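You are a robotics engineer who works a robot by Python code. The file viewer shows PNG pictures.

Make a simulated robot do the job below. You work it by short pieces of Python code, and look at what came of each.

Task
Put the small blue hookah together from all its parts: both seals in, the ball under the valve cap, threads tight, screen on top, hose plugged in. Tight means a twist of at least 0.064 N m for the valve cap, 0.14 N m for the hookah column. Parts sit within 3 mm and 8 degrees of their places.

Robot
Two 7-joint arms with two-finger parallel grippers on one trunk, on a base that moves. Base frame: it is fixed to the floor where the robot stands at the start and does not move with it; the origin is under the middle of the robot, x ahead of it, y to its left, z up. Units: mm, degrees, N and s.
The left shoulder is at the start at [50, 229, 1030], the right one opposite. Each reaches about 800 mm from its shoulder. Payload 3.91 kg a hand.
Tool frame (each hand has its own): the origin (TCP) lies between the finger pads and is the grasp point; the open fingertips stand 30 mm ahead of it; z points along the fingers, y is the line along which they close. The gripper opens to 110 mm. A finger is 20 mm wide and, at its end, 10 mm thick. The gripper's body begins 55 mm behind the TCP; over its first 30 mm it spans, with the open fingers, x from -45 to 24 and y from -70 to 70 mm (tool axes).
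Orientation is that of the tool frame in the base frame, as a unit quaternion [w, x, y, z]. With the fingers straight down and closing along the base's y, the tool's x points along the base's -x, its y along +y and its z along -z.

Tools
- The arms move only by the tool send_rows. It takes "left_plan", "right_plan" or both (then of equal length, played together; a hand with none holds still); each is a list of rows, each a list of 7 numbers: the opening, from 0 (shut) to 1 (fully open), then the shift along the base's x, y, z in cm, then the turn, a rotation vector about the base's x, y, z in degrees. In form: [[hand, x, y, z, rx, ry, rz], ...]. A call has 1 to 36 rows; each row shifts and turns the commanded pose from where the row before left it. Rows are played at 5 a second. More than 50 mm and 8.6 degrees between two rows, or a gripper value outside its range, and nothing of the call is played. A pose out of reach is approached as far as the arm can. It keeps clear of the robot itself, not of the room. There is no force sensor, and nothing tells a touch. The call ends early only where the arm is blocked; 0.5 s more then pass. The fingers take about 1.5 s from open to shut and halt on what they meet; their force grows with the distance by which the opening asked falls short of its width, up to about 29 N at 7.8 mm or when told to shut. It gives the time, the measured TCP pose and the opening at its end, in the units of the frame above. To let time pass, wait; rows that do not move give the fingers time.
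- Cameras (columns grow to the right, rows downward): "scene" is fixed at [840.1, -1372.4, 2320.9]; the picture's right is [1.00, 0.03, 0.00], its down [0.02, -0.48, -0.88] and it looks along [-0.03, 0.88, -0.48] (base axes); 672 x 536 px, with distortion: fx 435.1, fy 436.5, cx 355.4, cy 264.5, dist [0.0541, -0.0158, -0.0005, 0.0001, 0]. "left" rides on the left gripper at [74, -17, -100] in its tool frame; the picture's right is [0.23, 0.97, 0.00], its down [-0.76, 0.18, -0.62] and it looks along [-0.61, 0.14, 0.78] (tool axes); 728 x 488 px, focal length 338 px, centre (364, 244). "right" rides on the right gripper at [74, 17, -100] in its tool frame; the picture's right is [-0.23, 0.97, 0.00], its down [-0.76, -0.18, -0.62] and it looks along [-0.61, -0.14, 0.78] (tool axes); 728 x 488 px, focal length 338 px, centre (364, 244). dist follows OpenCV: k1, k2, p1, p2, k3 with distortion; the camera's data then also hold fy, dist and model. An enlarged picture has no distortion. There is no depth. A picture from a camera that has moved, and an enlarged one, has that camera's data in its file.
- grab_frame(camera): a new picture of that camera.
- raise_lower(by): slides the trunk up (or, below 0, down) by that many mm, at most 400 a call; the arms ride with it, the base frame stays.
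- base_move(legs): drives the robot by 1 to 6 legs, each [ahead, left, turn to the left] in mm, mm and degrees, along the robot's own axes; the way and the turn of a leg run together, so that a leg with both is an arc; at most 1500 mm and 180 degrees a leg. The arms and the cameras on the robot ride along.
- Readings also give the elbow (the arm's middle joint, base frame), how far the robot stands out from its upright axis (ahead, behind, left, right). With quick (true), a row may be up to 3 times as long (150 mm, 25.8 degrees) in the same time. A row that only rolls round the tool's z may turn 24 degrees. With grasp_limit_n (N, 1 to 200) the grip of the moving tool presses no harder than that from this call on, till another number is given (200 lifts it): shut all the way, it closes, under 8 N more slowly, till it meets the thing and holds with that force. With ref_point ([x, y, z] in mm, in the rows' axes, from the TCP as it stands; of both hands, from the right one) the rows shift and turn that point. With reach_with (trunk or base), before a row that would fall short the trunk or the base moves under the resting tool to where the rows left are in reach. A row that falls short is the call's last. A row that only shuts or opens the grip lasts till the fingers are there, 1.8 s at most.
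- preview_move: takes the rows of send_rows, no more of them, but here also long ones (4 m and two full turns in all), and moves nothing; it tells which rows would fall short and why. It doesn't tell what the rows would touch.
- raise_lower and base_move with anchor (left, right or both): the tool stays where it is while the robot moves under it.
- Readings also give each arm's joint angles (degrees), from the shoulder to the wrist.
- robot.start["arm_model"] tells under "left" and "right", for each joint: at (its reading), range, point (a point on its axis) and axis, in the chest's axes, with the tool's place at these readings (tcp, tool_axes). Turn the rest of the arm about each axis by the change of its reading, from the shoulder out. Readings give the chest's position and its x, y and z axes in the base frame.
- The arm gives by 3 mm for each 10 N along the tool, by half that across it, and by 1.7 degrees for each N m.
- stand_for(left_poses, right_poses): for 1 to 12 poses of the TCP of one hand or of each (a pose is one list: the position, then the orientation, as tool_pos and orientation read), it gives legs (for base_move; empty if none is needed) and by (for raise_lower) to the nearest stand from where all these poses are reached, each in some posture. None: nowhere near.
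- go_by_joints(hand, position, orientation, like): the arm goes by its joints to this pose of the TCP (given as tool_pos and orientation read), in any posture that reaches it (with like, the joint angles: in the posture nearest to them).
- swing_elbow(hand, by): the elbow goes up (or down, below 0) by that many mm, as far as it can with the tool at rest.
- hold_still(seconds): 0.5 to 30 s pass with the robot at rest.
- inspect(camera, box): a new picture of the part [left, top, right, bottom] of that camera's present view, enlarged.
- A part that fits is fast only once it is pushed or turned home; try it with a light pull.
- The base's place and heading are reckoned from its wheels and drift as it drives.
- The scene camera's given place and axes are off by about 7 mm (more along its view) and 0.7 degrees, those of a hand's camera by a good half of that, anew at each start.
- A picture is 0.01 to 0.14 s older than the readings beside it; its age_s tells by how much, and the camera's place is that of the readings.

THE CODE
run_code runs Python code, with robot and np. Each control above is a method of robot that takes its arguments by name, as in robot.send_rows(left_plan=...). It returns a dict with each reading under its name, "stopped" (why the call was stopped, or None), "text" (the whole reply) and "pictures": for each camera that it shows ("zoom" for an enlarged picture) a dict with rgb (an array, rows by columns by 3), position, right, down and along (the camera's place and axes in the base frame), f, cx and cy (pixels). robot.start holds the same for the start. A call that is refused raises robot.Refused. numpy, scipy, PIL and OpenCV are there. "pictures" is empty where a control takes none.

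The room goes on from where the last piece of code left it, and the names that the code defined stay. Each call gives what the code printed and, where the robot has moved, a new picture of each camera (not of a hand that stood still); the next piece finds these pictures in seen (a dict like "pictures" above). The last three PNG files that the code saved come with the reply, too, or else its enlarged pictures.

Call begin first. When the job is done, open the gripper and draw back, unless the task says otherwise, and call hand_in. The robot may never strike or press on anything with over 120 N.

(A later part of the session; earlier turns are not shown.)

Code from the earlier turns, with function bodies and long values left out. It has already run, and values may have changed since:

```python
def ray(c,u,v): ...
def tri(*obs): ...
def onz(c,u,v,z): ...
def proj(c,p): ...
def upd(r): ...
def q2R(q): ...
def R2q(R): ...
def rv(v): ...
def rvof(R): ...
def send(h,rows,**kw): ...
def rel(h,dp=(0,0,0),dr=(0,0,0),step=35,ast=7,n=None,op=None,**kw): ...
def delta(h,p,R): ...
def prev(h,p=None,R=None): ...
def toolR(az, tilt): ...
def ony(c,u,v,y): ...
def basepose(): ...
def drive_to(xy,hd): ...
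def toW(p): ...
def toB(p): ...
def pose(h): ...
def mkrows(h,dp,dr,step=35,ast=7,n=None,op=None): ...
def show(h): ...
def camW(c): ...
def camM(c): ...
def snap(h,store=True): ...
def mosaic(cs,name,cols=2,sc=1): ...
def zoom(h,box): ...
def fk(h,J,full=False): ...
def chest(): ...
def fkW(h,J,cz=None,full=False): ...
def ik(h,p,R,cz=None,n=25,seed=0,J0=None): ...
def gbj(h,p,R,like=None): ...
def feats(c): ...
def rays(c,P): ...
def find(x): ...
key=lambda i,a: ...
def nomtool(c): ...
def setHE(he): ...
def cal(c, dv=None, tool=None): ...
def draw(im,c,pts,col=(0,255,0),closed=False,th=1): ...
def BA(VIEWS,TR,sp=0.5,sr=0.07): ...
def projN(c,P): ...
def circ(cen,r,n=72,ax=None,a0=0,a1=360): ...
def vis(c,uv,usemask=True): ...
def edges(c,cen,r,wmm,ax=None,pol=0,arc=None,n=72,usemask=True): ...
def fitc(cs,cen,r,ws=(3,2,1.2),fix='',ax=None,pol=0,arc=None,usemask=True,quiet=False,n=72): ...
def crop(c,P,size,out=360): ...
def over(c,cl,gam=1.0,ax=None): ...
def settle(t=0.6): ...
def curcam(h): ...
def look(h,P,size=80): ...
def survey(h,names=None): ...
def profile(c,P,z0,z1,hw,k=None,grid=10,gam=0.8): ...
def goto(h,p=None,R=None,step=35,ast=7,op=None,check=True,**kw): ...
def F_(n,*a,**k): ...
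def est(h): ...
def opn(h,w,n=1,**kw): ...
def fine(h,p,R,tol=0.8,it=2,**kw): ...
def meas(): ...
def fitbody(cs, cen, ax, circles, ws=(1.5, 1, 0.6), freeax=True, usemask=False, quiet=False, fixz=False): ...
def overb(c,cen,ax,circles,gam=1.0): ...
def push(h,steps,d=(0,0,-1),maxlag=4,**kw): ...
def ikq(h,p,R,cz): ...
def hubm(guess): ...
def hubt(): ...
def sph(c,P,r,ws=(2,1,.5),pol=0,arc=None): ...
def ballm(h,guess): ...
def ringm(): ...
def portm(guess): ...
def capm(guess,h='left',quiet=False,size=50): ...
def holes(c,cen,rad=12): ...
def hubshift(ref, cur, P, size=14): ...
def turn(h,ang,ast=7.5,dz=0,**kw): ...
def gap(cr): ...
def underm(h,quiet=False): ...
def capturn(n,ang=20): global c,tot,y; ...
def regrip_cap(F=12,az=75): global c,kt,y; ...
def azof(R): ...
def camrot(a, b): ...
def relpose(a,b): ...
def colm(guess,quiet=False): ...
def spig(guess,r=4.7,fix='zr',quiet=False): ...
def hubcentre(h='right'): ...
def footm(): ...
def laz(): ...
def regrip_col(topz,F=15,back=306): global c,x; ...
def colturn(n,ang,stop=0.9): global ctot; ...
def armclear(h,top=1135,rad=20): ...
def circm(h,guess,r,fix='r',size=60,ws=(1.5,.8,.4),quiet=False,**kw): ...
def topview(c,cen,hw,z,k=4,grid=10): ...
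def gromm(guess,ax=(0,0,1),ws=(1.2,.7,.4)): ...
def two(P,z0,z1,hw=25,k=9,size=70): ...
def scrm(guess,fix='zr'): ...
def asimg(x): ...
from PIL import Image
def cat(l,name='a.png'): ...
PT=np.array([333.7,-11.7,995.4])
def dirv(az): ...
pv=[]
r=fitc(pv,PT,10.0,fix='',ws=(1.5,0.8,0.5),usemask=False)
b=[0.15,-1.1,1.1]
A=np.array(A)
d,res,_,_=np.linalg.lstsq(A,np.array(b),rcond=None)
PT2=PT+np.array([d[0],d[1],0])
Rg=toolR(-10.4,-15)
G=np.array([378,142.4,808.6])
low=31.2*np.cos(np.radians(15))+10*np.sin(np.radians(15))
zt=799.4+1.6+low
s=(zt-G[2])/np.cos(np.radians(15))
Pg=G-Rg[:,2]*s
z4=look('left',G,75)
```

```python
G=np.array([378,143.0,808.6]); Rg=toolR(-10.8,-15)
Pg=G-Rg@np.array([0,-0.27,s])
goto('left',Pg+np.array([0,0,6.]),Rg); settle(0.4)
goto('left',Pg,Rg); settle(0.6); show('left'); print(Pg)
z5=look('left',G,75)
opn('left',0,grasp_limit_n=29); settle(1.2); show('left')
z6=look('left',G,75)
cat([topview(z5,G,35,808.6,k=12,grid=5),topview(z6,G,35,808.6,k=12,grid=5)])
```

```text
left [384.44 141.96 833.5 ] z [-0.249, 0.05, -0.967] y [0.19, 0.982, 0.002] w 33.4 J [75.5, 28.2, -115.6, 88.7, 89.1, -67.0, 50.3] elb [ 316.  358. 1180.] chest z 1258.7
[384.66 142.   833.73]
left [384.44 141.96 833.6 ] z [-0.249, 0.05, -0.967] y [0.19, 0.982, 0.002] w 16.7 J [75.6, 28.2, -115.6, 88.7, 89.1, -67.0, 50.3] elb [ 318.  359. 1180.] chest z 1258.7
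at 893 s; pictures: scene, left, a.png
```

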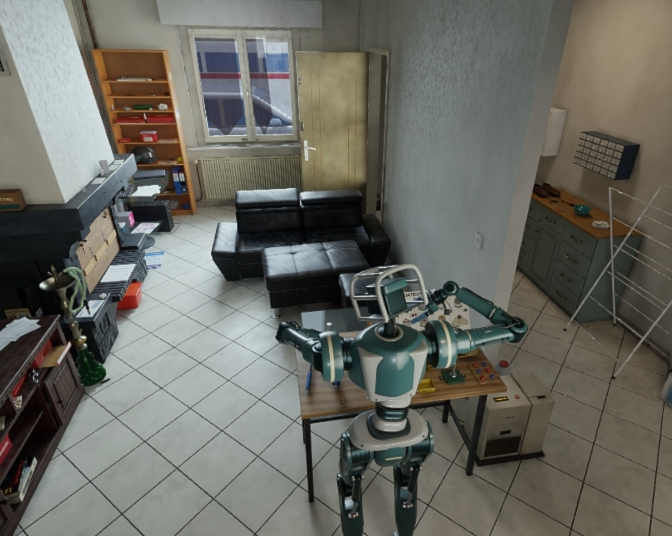

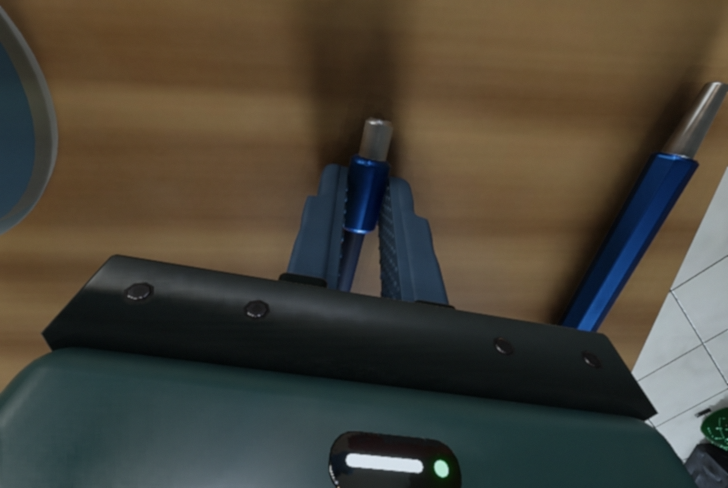

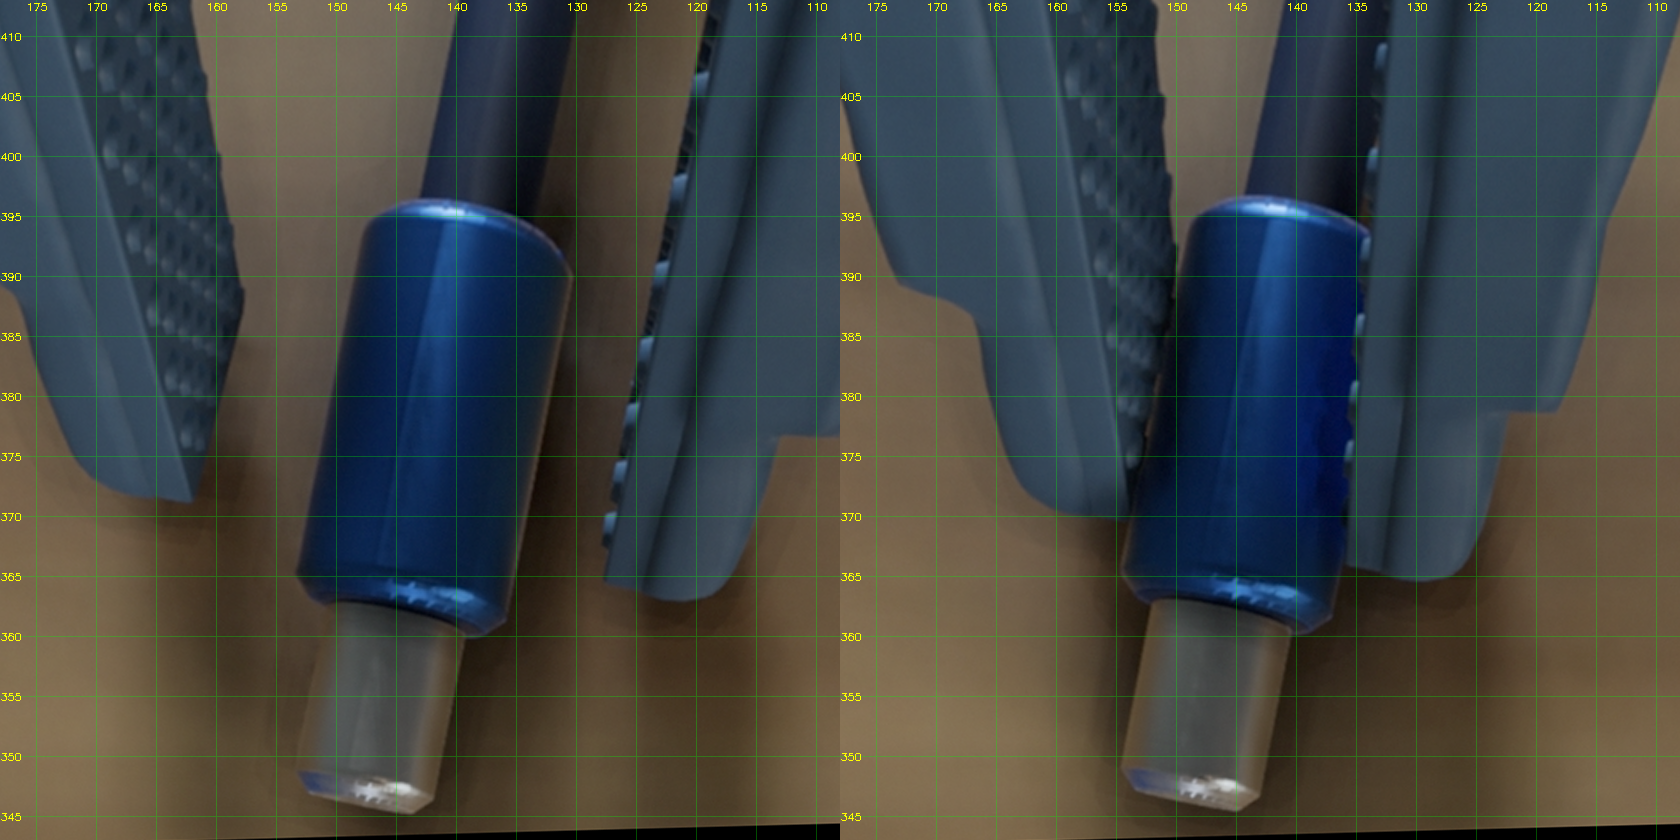

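```python
p,R=est('left')
tipW=np.array([346.2,148.6,808.6]); aW=np.array([-np.cos(np.radians(10.5)),np.sin(np.radians(10.5)),0])
tipt=R.T@(tipW-p); at=R.T@aW; print(tipt,at)
rel('left',(0,0,20),step=10); rel('left',(15,0,70),step=20); settle(0.5); show('left')
for az in [150,165]:
  for t in [60,70,80]:
    R=toolR(az,t); camp=PT2-dirv(az)*220+np.array([0,0,35.])
    p=camp-R@np.array([74,17,-100.])
    print(az,t,p.round(),ikq('right',p,R,1258))
zs=robot.inspect(camera='scene',box=[280,300,420,410])
```

```text
[31.85 -0.94 34.13] [ 0.97 -0.01  0.25]
left [399.18 141.45 923.6 ] z [-0.251, 0.051, -0.967] y [0.19, 0.982, 0.002] w 16.7 J [85.3, 32.0, -111.4, 96.2, 95.5, -75.8, 51.2] elb [ 319.  375. 1228.] chest z 1256.3
150 60 [ 425.  -47. 1044.] (12, [72.0, 20.0, -80.0, 63.0, 131.0, -103.0, -103.0], [334.0, -316.0, 1168.0])
150 70 [ 429.  -49. 1065.] (5, [70.0, 17.0, -76.0, 56.0, 137.0, -110.0, -103.0], [334.0, -304.0, 1160.0])
150 80 [ 436.  -53. 1085.] (0, [71.0, 15.0, -79.0, 48.0, 148.0, -115.0, -103.0], [338.0, -292.0, 1163.0])
165 60 [ 431.  -22. 1044.] (1, [77.0, 6.0, -89.0, 45.0, 132.0, -114.0, -117.0], [351.0, -241.0, 1189.0])
165 70 [ 435.  -23. 1065.] None
165 80 [ 443.  -25. 1085.] None
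at 896 s; pictures: scene, left, 1950_zoom.png
```

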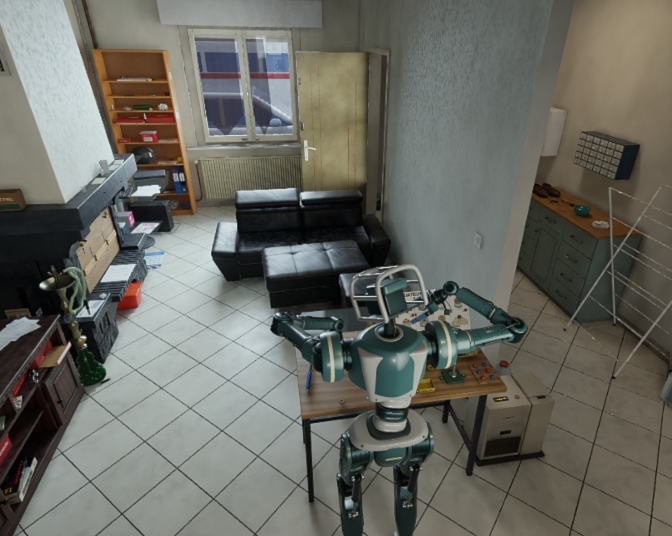

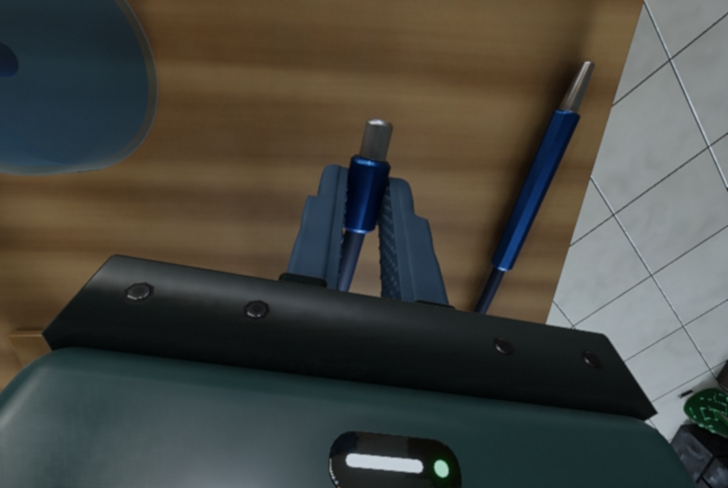

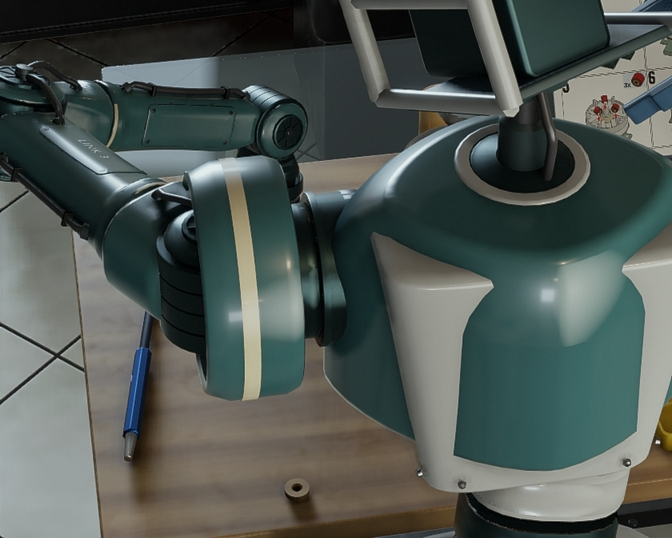

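```python
goto('right',np.array([380,-230,1210.]),toolR(90,52))
goto('right',np.array([500,-170,1150.]),toolR(100,50))
goto('right',np.array([510,-150,1090.]),toolR(100,52)); settle(0.5); show('right')
```

```text
right [ 507.7  -149.84 1089.6 ] z [-0.127, 0.776, -0.618] y [-0.987, -0.163, -0.002] w 109.9 J [65.7, 43.9, -60.3, 80.7, 118.8, -79.0, -69.6] elb [ 268. -436. 1167.] chest z 1256.6
at 899 s; pictures: scene, right
```

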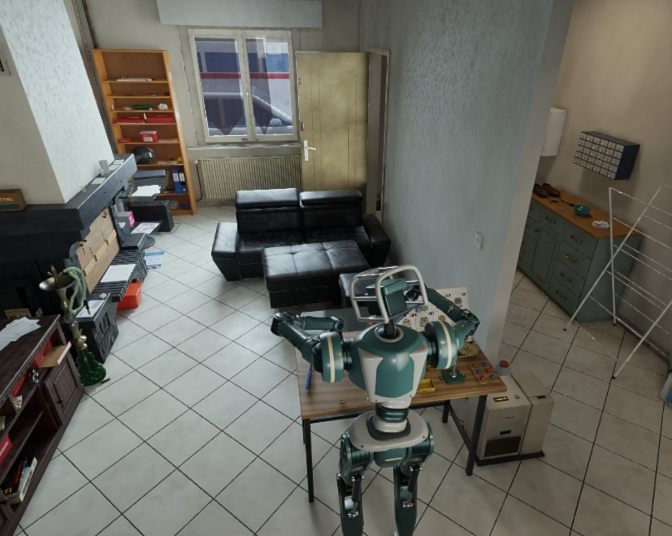

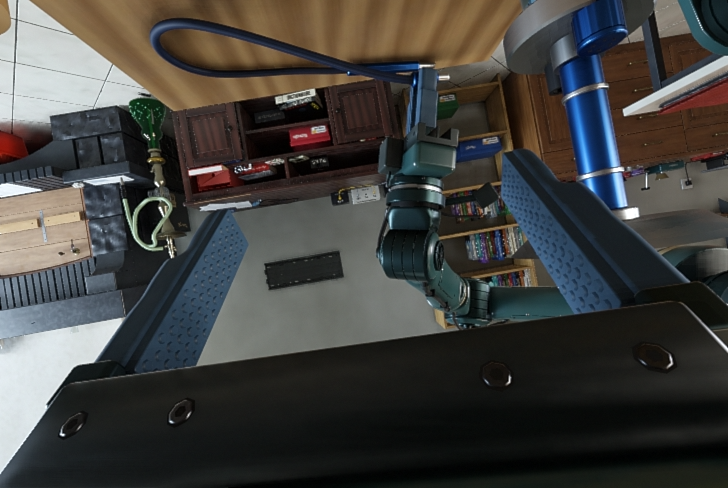

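```python
def gplug(Ptip,R,**kw):
    return goto('left',np.array(Ptip,float)-R@tipt,R,**kw)
R=toolR(-45,25)
print(ikq('left',np.array([400,135,915.])-R@tipt,R,1256))
gplug([400,135,915],R,step=20,ast=4); settle(0.8); show('left')
c=snap('right',False)
Image.fromarray(c['rgb'][::-1,::-1]).save('a.png')
```

```text
(23, [61.0, 51.0, -82.0, 121.0, 56.0, -64.0, 27.0], [232.0, 456.0, 1156.0])
left [411.53 125.09 962.1 ] z [0.295, -0.299, -0.908] y [0.707, 0.707, -0.003] w 16.7 J [88.0, 48.7, -112.8, 121.3, 59.6, -49.4, 38.6] elb [ 266.  449. 1241.] chest z 1256.7
at 903 s; pictures: scene, left, a.png
```

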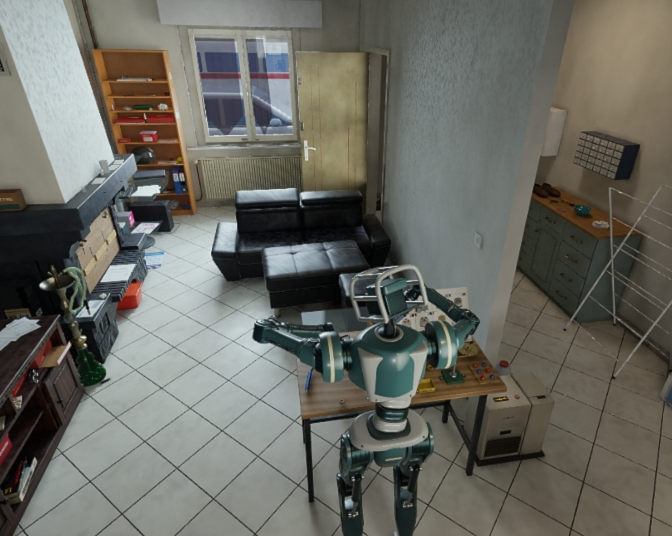

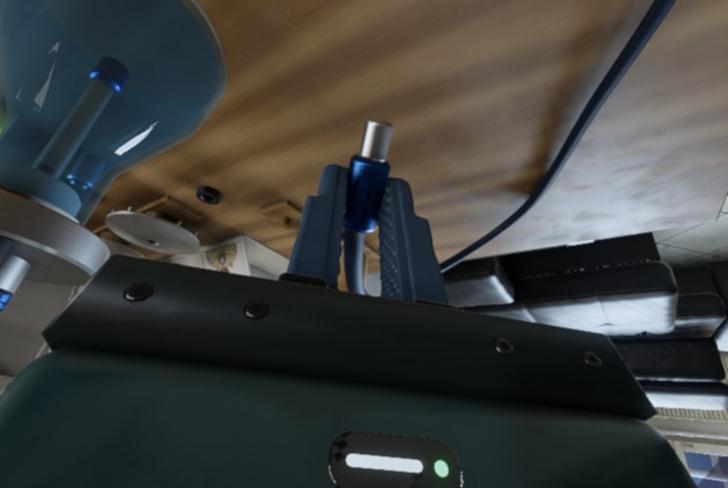

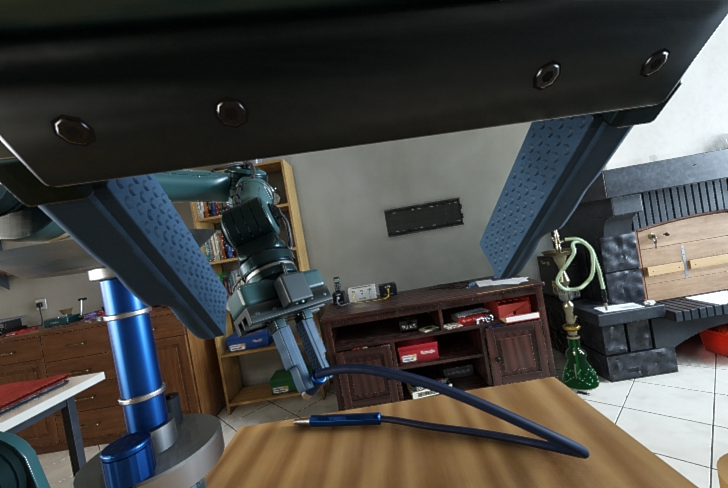

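```python
R=toolR(-70,52); gplug([400,115,960],R,step=20,ast=4); show('left')
R=toolR(-88,75); gplug([385,95,1000],R,step=20,ast=4); settle(1.0); show('left')
p,R=pose('left'); T=p+R@tipt
zl=look('left',T+np.array([0,0,20]),90); zr=look('right',T+np.array([0,0,50]),200)
cat([zl['rgb'][::-1,::-1],zr['rgb'][::-1,::-1]])
```

```text
left [ 399.23  121.37 1004.3 ] z [0.269, -0.741, -0.616] y [0.94, 0.342, -0.002] w 16.7 J [91.3, 62.3, -120.0, 121.8, 97.5, -15.0, -26.9] elb [ 209.  496. 1255.] chest z 1258.5
left [ 384.83  120.16 1040.2 ] z [0.032, -0.967, -0.253] y [0.999, 0.034, -0.002] w 16.7 J [55.1, 65.4, -80.6, 110.7, 154.1, -39.7, -97.0] elb [ 172.  504. 1175.] chest z 1258.5
at 910 s; pictures: scene, left, a.png
```

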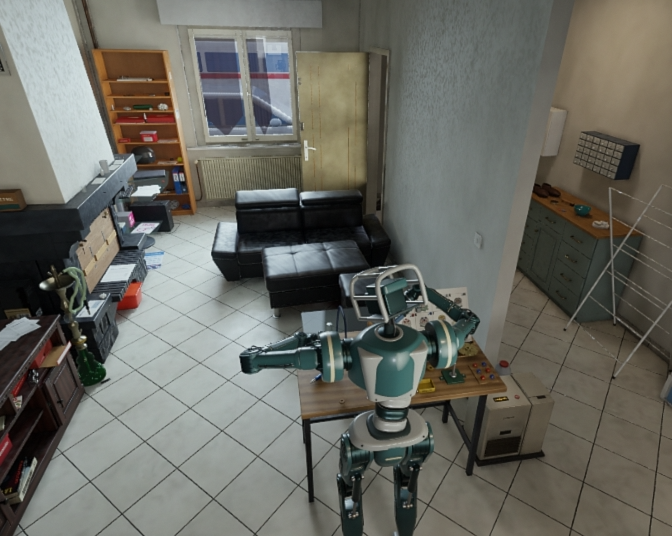

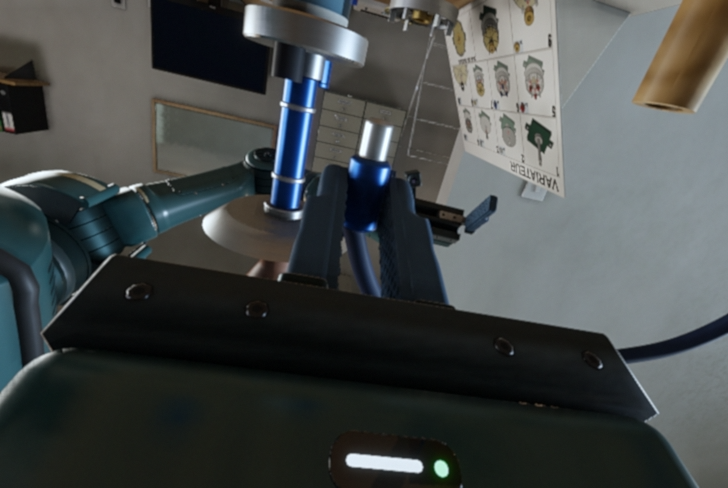

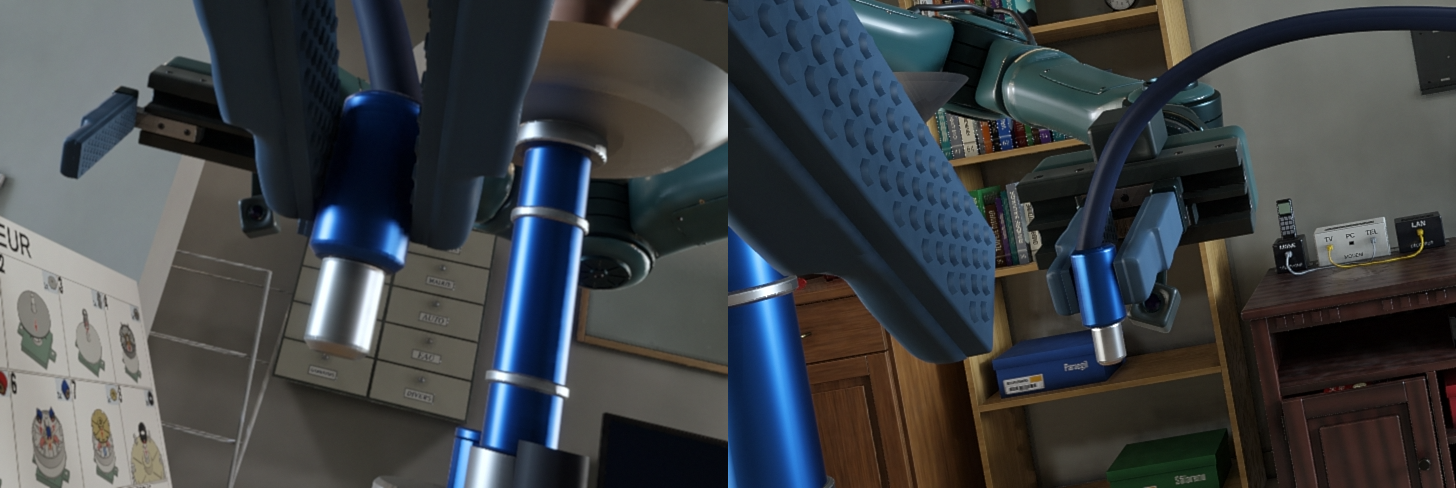

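```python
def campose(az,t,dist,dz,P=None):
    P=PT2 if P is None else P
    R=toolR(az,t); camp=P-dirv(az)*dist+np.array([0,0,dz])
    return camp-R@np.array([74,17,-100.]),R
for az in [145,152,158]:
  for t in [48,55]:
    p,R=campose(az,t,270,45); print(az,t,p.round(),ikq('right',p,R,1258))
```

```text
145 48 [ 463.  -84. 1028.] (16, [75.0, 23.0, -83.0, 62.0, 124.0, -99.0, -105.0], [333.0, -335.0, 1186.0])
145 55 [ 462.  -83. 1043.] (12, [75.0, 22.0, -81.0, 58.0, 128.0, -103.0, -106.0], [334.0, -328.0, 1182.0])
152 48 [ 470.  -67. 1028.] (12, [78.0, 16.0, -86.0, 53.0, 124.0, -103.0, -112.0], [346.0, -297.0, 1194.0])
152 55 [ 470.  -67. 1043.] (6, [77.0, 14.0, -85.0, 47.0, 129.0, -109.0, -113.0], [347.0, -286.0, 1192.0])
158 48 [ 475.  -53. 1028.] (7, [79.0, 9.0, -88.0, 44.0, 124.0, -108.0, -119.0], [353.0, -261.0, 1199.0])
158 55 [ 475.  -53. 1043.] (1, [78.0, 6.0, -87.0, 36.0, 127.0, -114.0, -120.0], [353.0, -244.0, 1197.0])
at 910 s; pictures: none, as the robot has not moved
```

```python
pR,RR=campose(150,50,270,55)
goto('right',np.array([490,-110,1070.]),toolR(125,50)); goto('right',pR,RR); show('right')
Rp=toolR(-88,75)
gplug([338,55,1000],Rp,step=15,ast=4); settle(1.0); show('left')
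p,R=est('left'); T=p+R@tipt; print(T,R@at)
cl,cr,E=two(T,990,1060,hw=25,k=12,size=90)
```

```text
right [ 467.67  -72.13 1042.1 ] z [-0.664, 0.381, -0.644] y [-0.495, -0.869, -0.005] w 109.9 J [71.0, 16.6, -69.5, 55.0, 114.0, -109.8, -106.2] elb [ 336. -299. 1168.] chest z 1258.4
left [ 338.49   81.16 1039.  ] z [0.03, -0.965, -0.261] y [1.0, 0.03, 0.004] w 16.7 J [48.6, 65.2, -77.1, 121.8, 142.8, -29.8, -88.3] elb [ 159.  499. 1160.] chest z 1256.6
[338.14  57.33 999.34] [-0.    0.01 -1.  ]
right-of-picture dirs [array([-0.99, -0.14]), array([0.67, 0.74])]
at 915 s; pictures: scene, right, left, a.png
```

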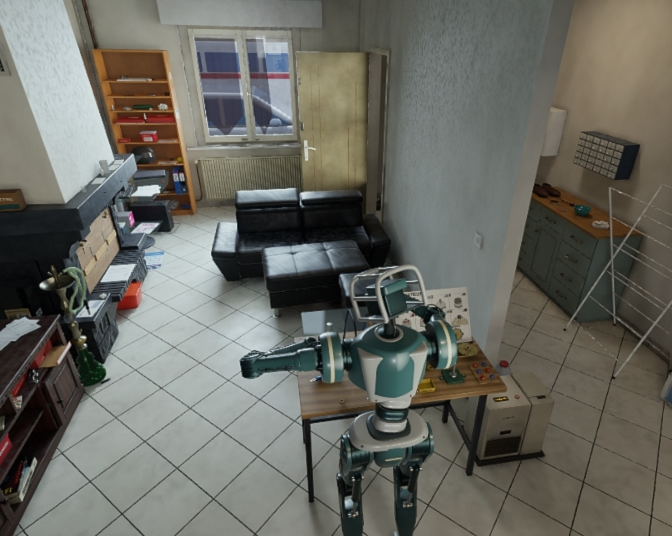

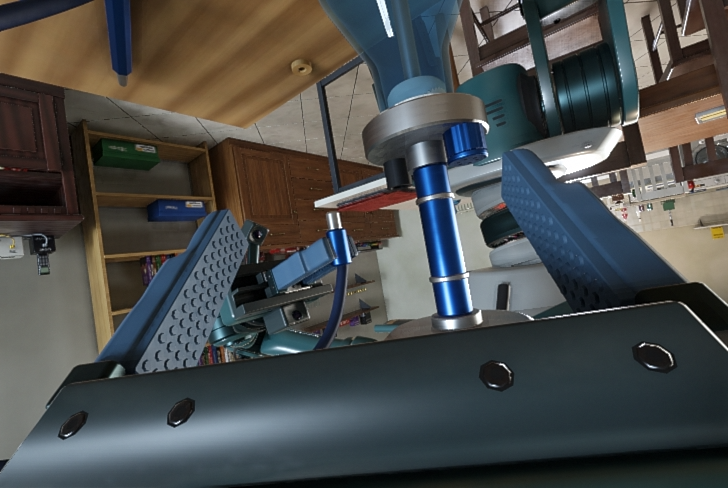

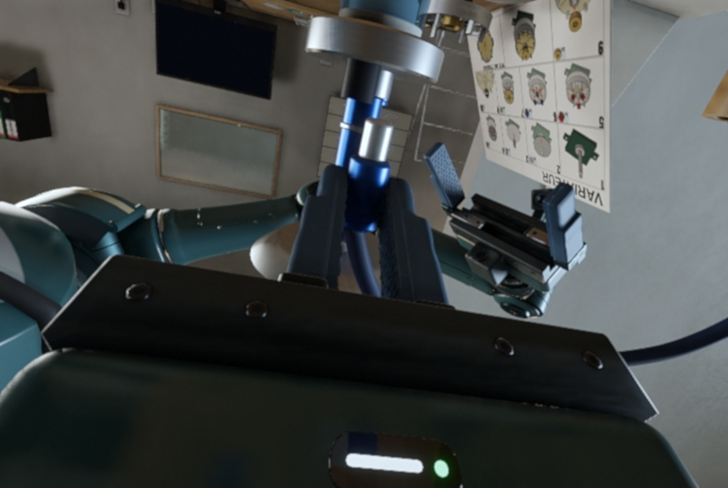

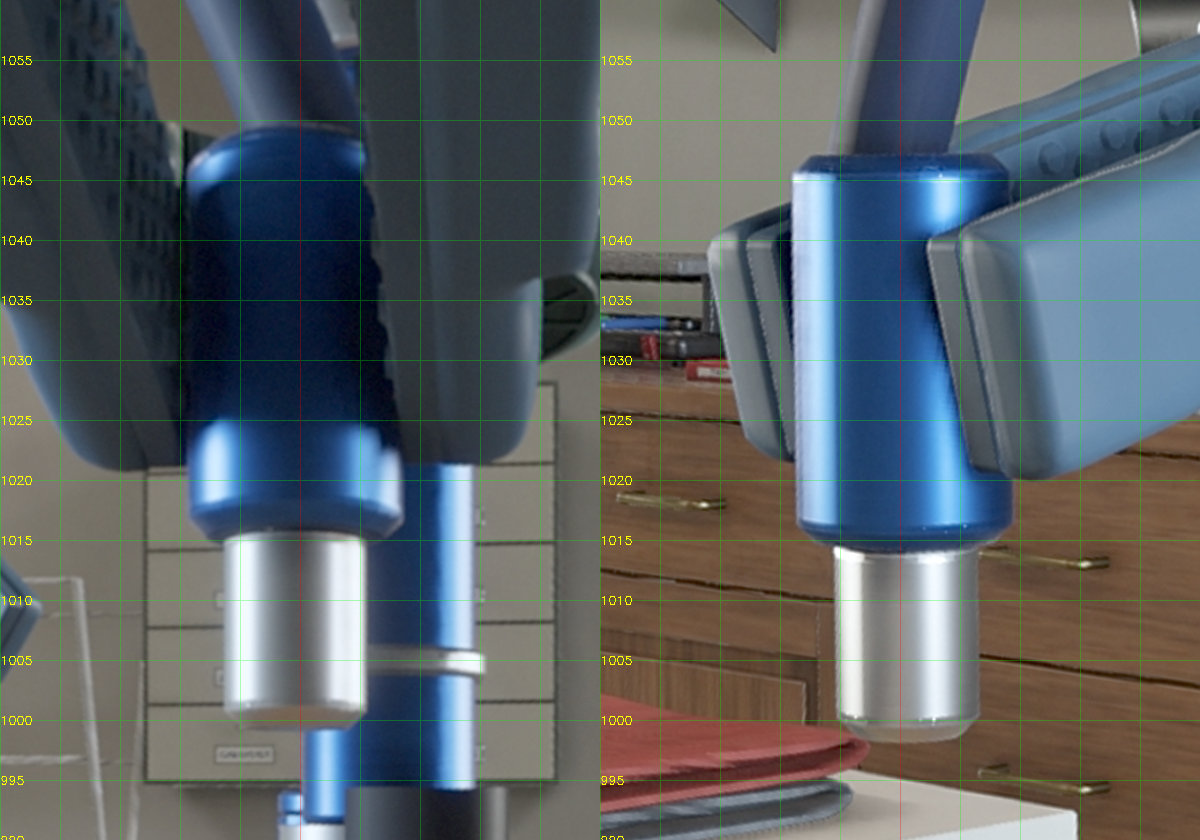

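```python
HA=np.array([340.8,-42.3,1040])
ref0=look('right',HA,200)
gplug([PT2[0],PT2[1]+25,999],Rp,step=8,ast=4); settle(0.8); show('left')
r1=look('right',HA,200)
cat([ref0['rgb'][::-1,::-1],r1['rgb'][::-1,::-1]],'b.png')
cl,cr,E=two(PT2,975,1045,hw=35,k=10,size=90)
```

```text
left [ 333.83   35.18 1039.4 ] z [0.037, -0.965, -0.261] y [0.999, 0.04, -0.006] w 16.7 J [53.2, 58.5, -83.3, 123.6, 133.7, -21.4, -77.9] elb [ 193.  480. 1150.] chest z 1256.6
right-of-picture dirs [array([-0.99, -0.13]), array([0.5 , 0.87])]
at 918 s; pictures: scene, left, b.png, a.png
```

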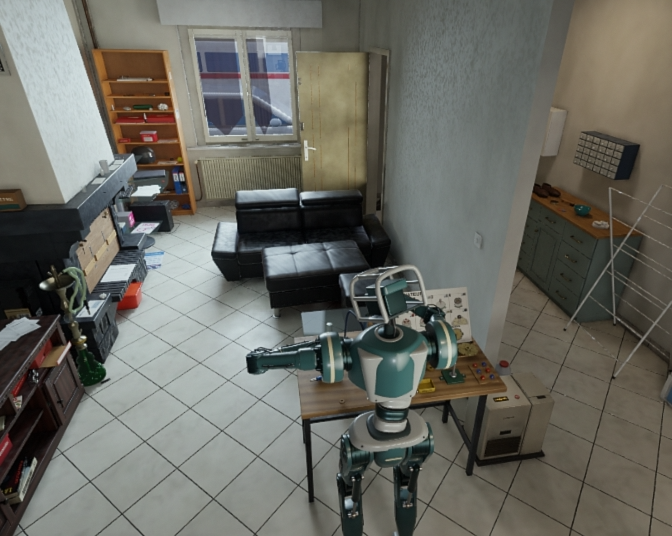

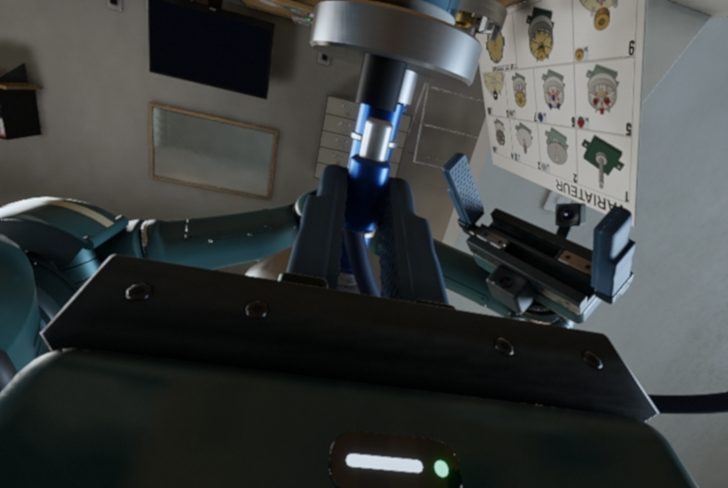

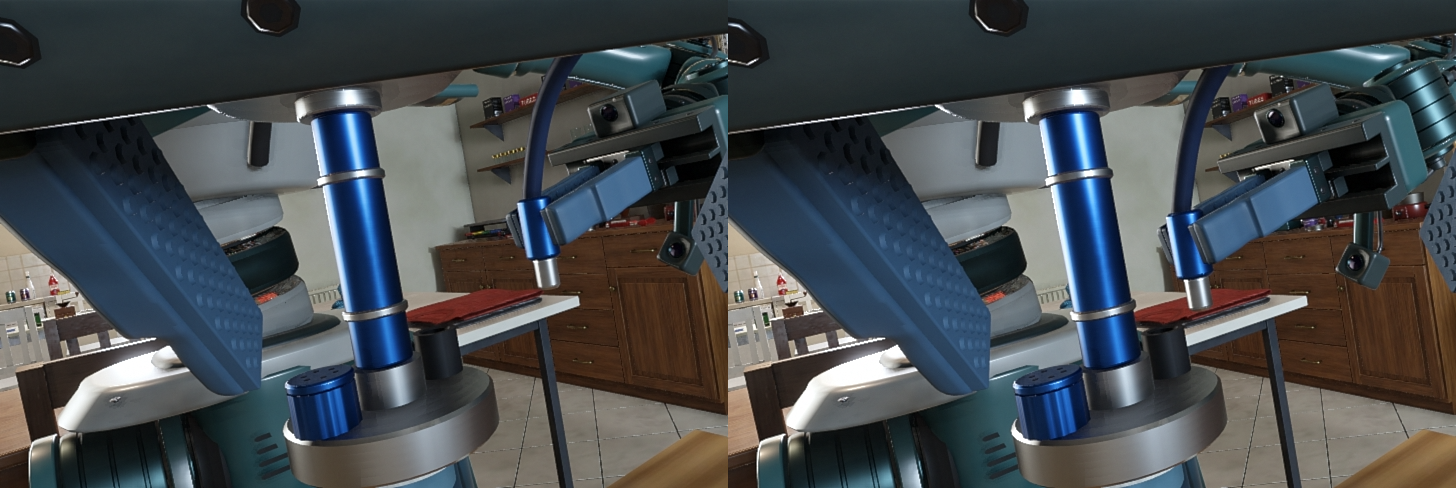

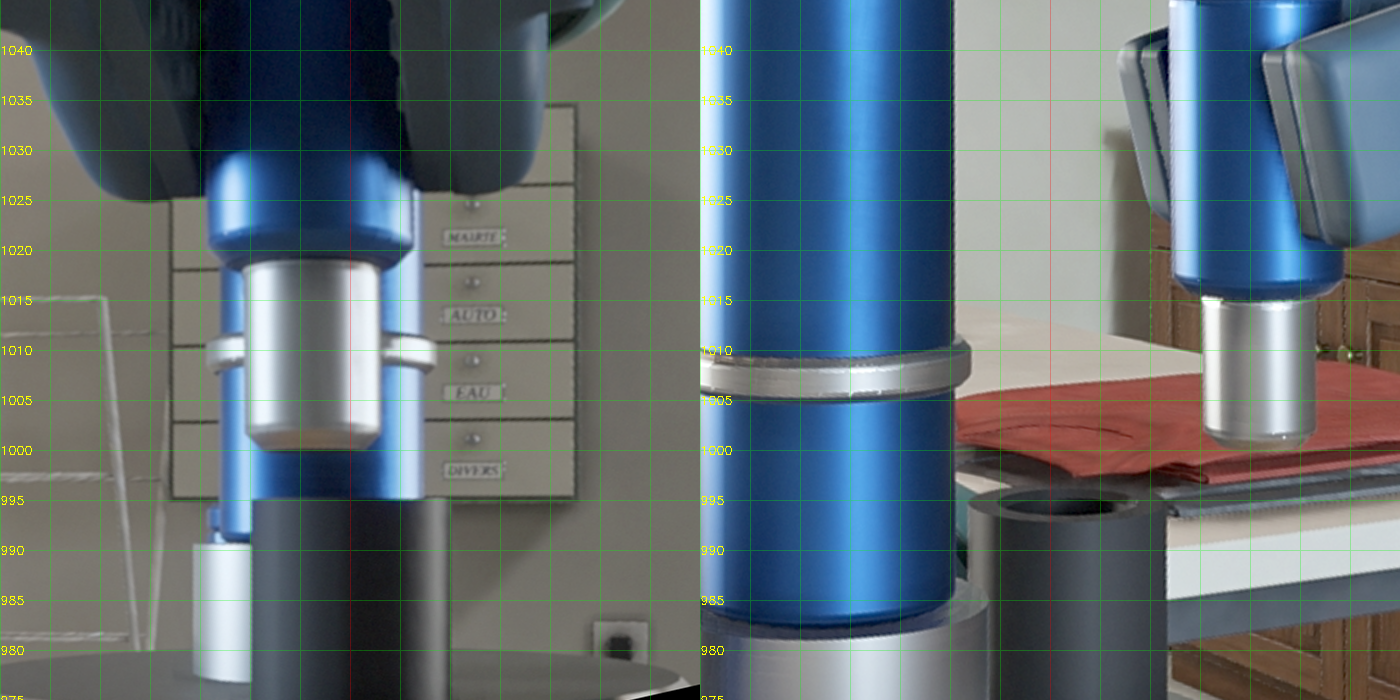

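```python
import cv2
def colshift(a,b,box=(300,90,400,200)):
    x0,y0,x1,y1=box
    A=cv2.cvtColor(np.ascontiguousarray(a['rgb'][::-1,::-1][y0:y1,x0:x1]),cv2.COLOR_RGB2GRAY).astype(np.float32)
    B=cv2.cvtColor(np.ascontiguousarray(b['rgb'][::-1,::-1][y0:y1,x0:x1]),cv2.COLOR_RGB2GRAY).astype(np.float32)
    return np.round(cv2.phaseCorrelate(A,B,cv2.createHanningWindow(A.shape[::-1],cv2.CV_32F))[0],2)
rel('left',(0,-12,-1.5),step=6); settle(0.7)
r2=look('right',HA,200); s2=colshift(ref0,r2); print(s2)
if np.abs(s2).max()<2:
    rel('left',(0,-11,0),step=6); settle(0.7)
    r3=look('right',HA,200); print(colshift(ref0,r3))
    cat([r2['rgb'][::-1,::-1],r3['rgb'][::-1,::-1]],'b.png')
show('left')
cl,cr,E=two(PT2,980,1025,hw=20,k=18,size=60)
```

```text
[-0.02 -0.11]
[-0.13 -0.06]
left [ 332.77   12.37 1037.6 ] z [0.036, -0.965, -0.258] y [0.999, 0.039, -0.005] w 16.7 J [56.2, 54.3, -87.0, 123.0, 129.6, -17.7, -73.0] elb [ 212.  467. 1148.] chest z 1256.6
right-of-picture dirs [array([-0.99, -0.15]), array([0.5 , 0.87])]
at 923 s; pictures: scene, left, b.png, a.png
```

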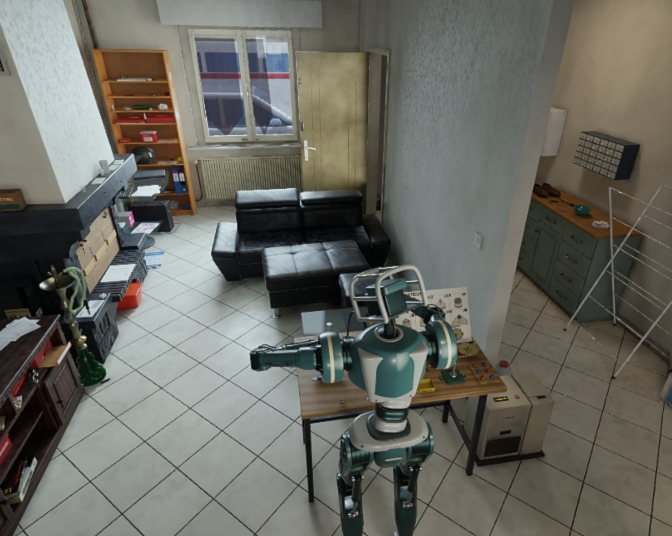

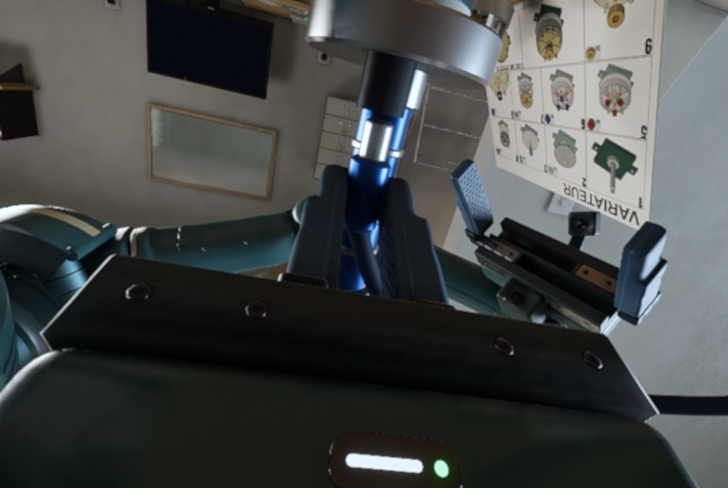

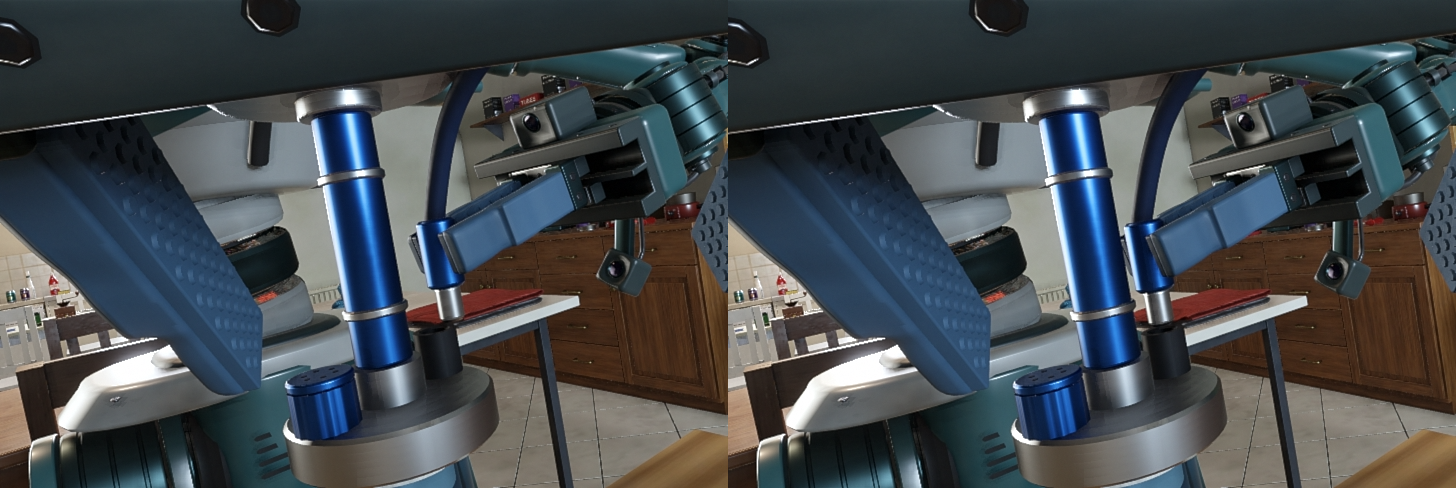

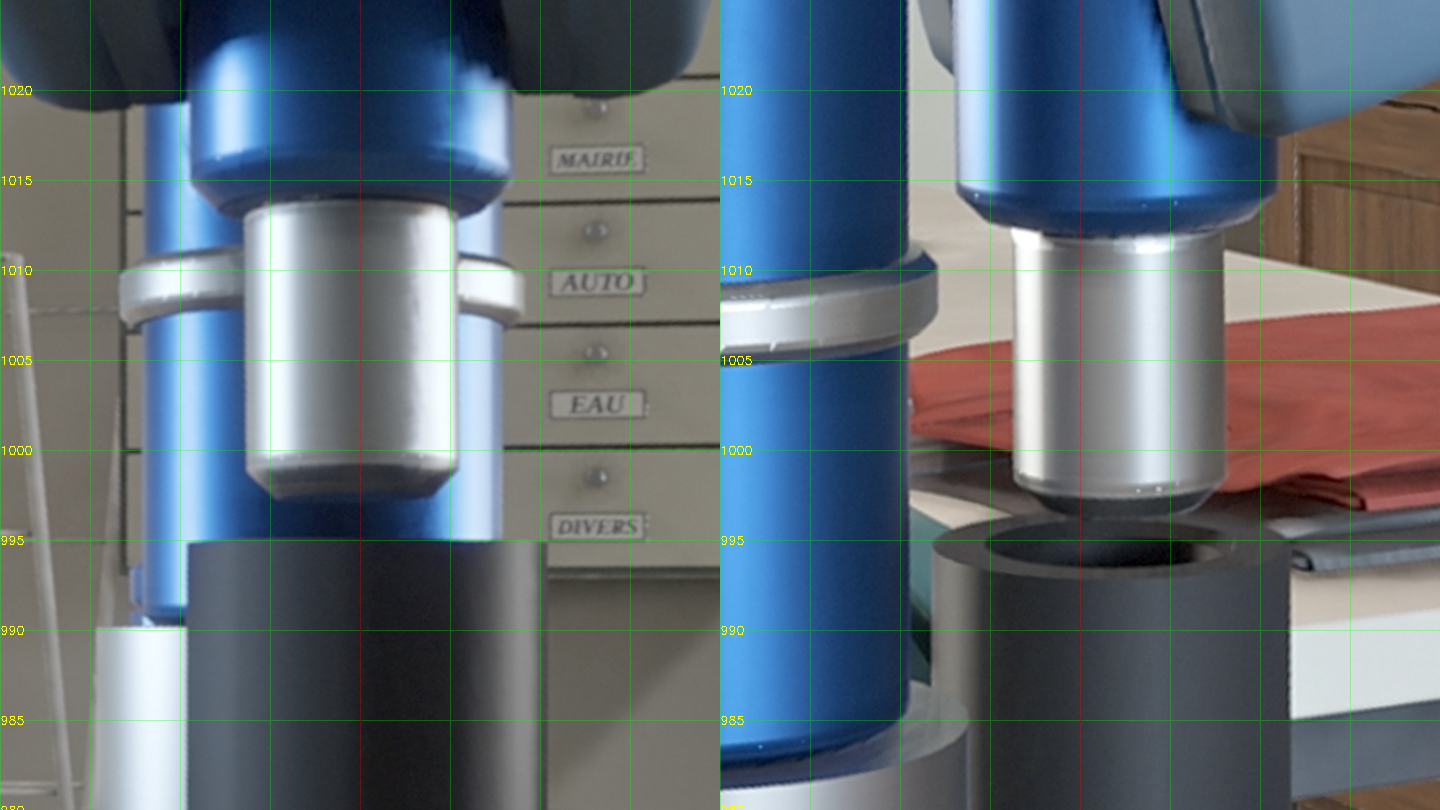

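```python
d=np.linalg.solve(E,[0.83,-0.44]); print(d)
rel('left',(d[0],d[1],-1.5)); settle(0.7); show('left')
cl,cr,E=two(PT2,980,1025,hw=20,k=18,size=60)
```

```text
[-0.84 -0.03]
left [ 333.46   11.81 1036.1 ] z [0.036, -0.965, -0.261] y [0.999, 0.039, -0.005] w 16.7 J [55.7, 54.2, -86.7, 122.7, 129.6, -17.9, -73.5] elb [ 213.  466. 1144.] chest z 1256.6
right-of-picture dirs [array([-0.99, -0.15]), array([0.5 , 0.87])]
at 926 s; pictures: scene, a.png
```

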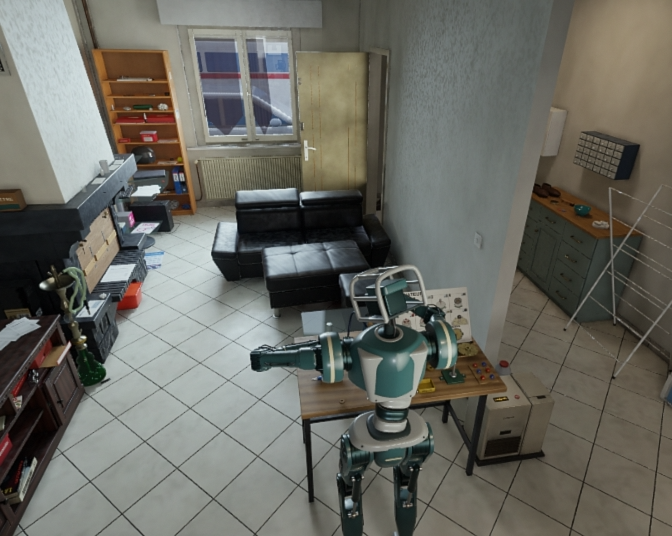

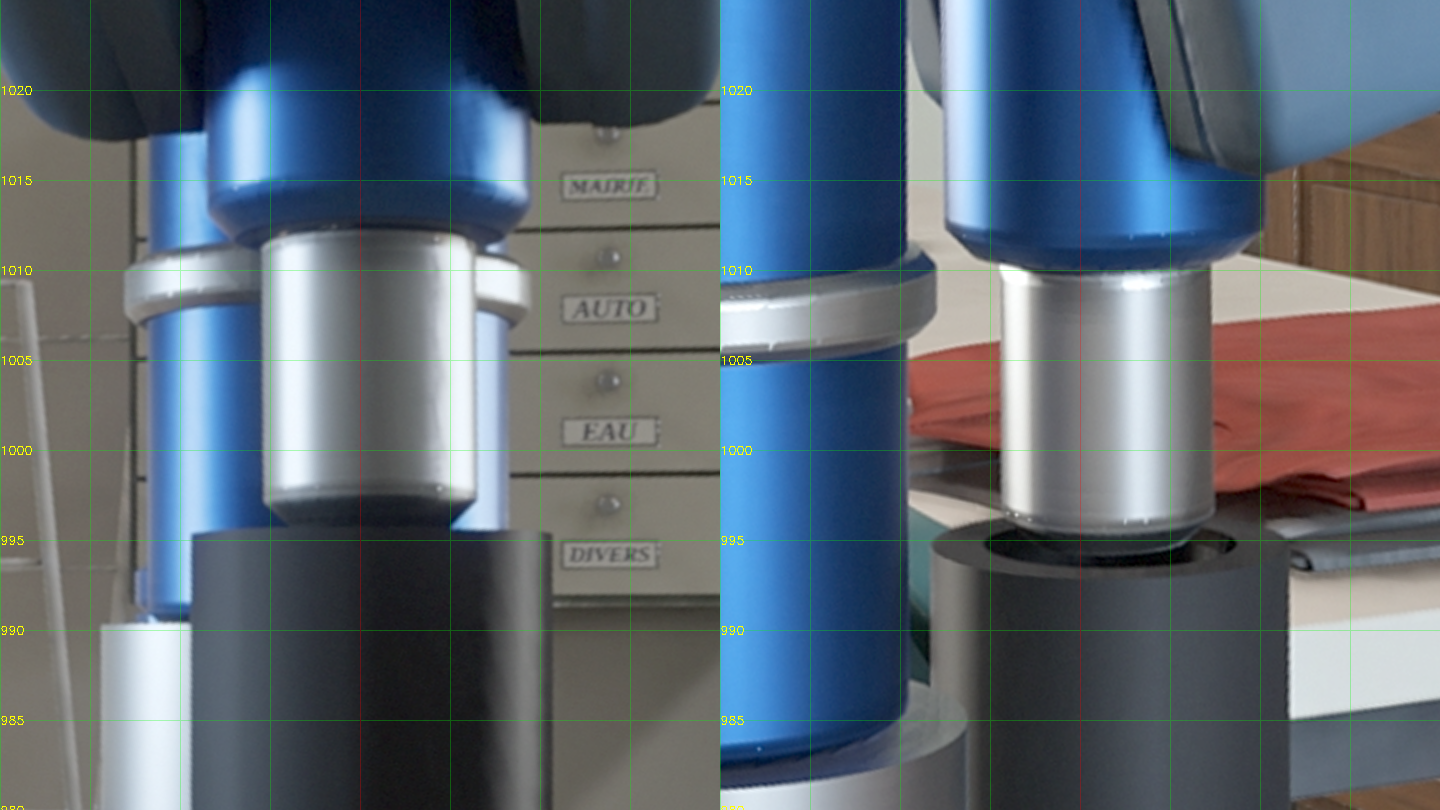

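```python
push('left',[2,2,2,2,2],maxlag=2.0)
cl,cr,E=two(PT2,980,1035,hw=22,k=15,size=70)
```

```text
cmd 2.0 lag 0.5 [ 331.46   12.86 1033.93] [ 0.06 -0.01  0.06] 16.7
cmd 4.0 lag 1.8 [ 332.26   12.76 1033.2 ] [ 0.01 -0.11  0.11] 16.7
cmd 6.0 lag 0.9 [ 331.11   13.08 1030.3 ] [-0.05 -0.07  0.21] 16.7
cmd 8.0 lag 1.3 [ 332.2    12.35 1028.7 ] [-0.04 -0.15  0.16] 16.7
cmd 10.0 lag 1.6 [ 331.62   13.11 1027.04] [ 0.01 -0.1   0.11] 16.7
right-of-picture dirs [array([-0.99, -0.16]), array([0.5 , 0.87])]
at 933 s; pictures: scene, left, a.png
```

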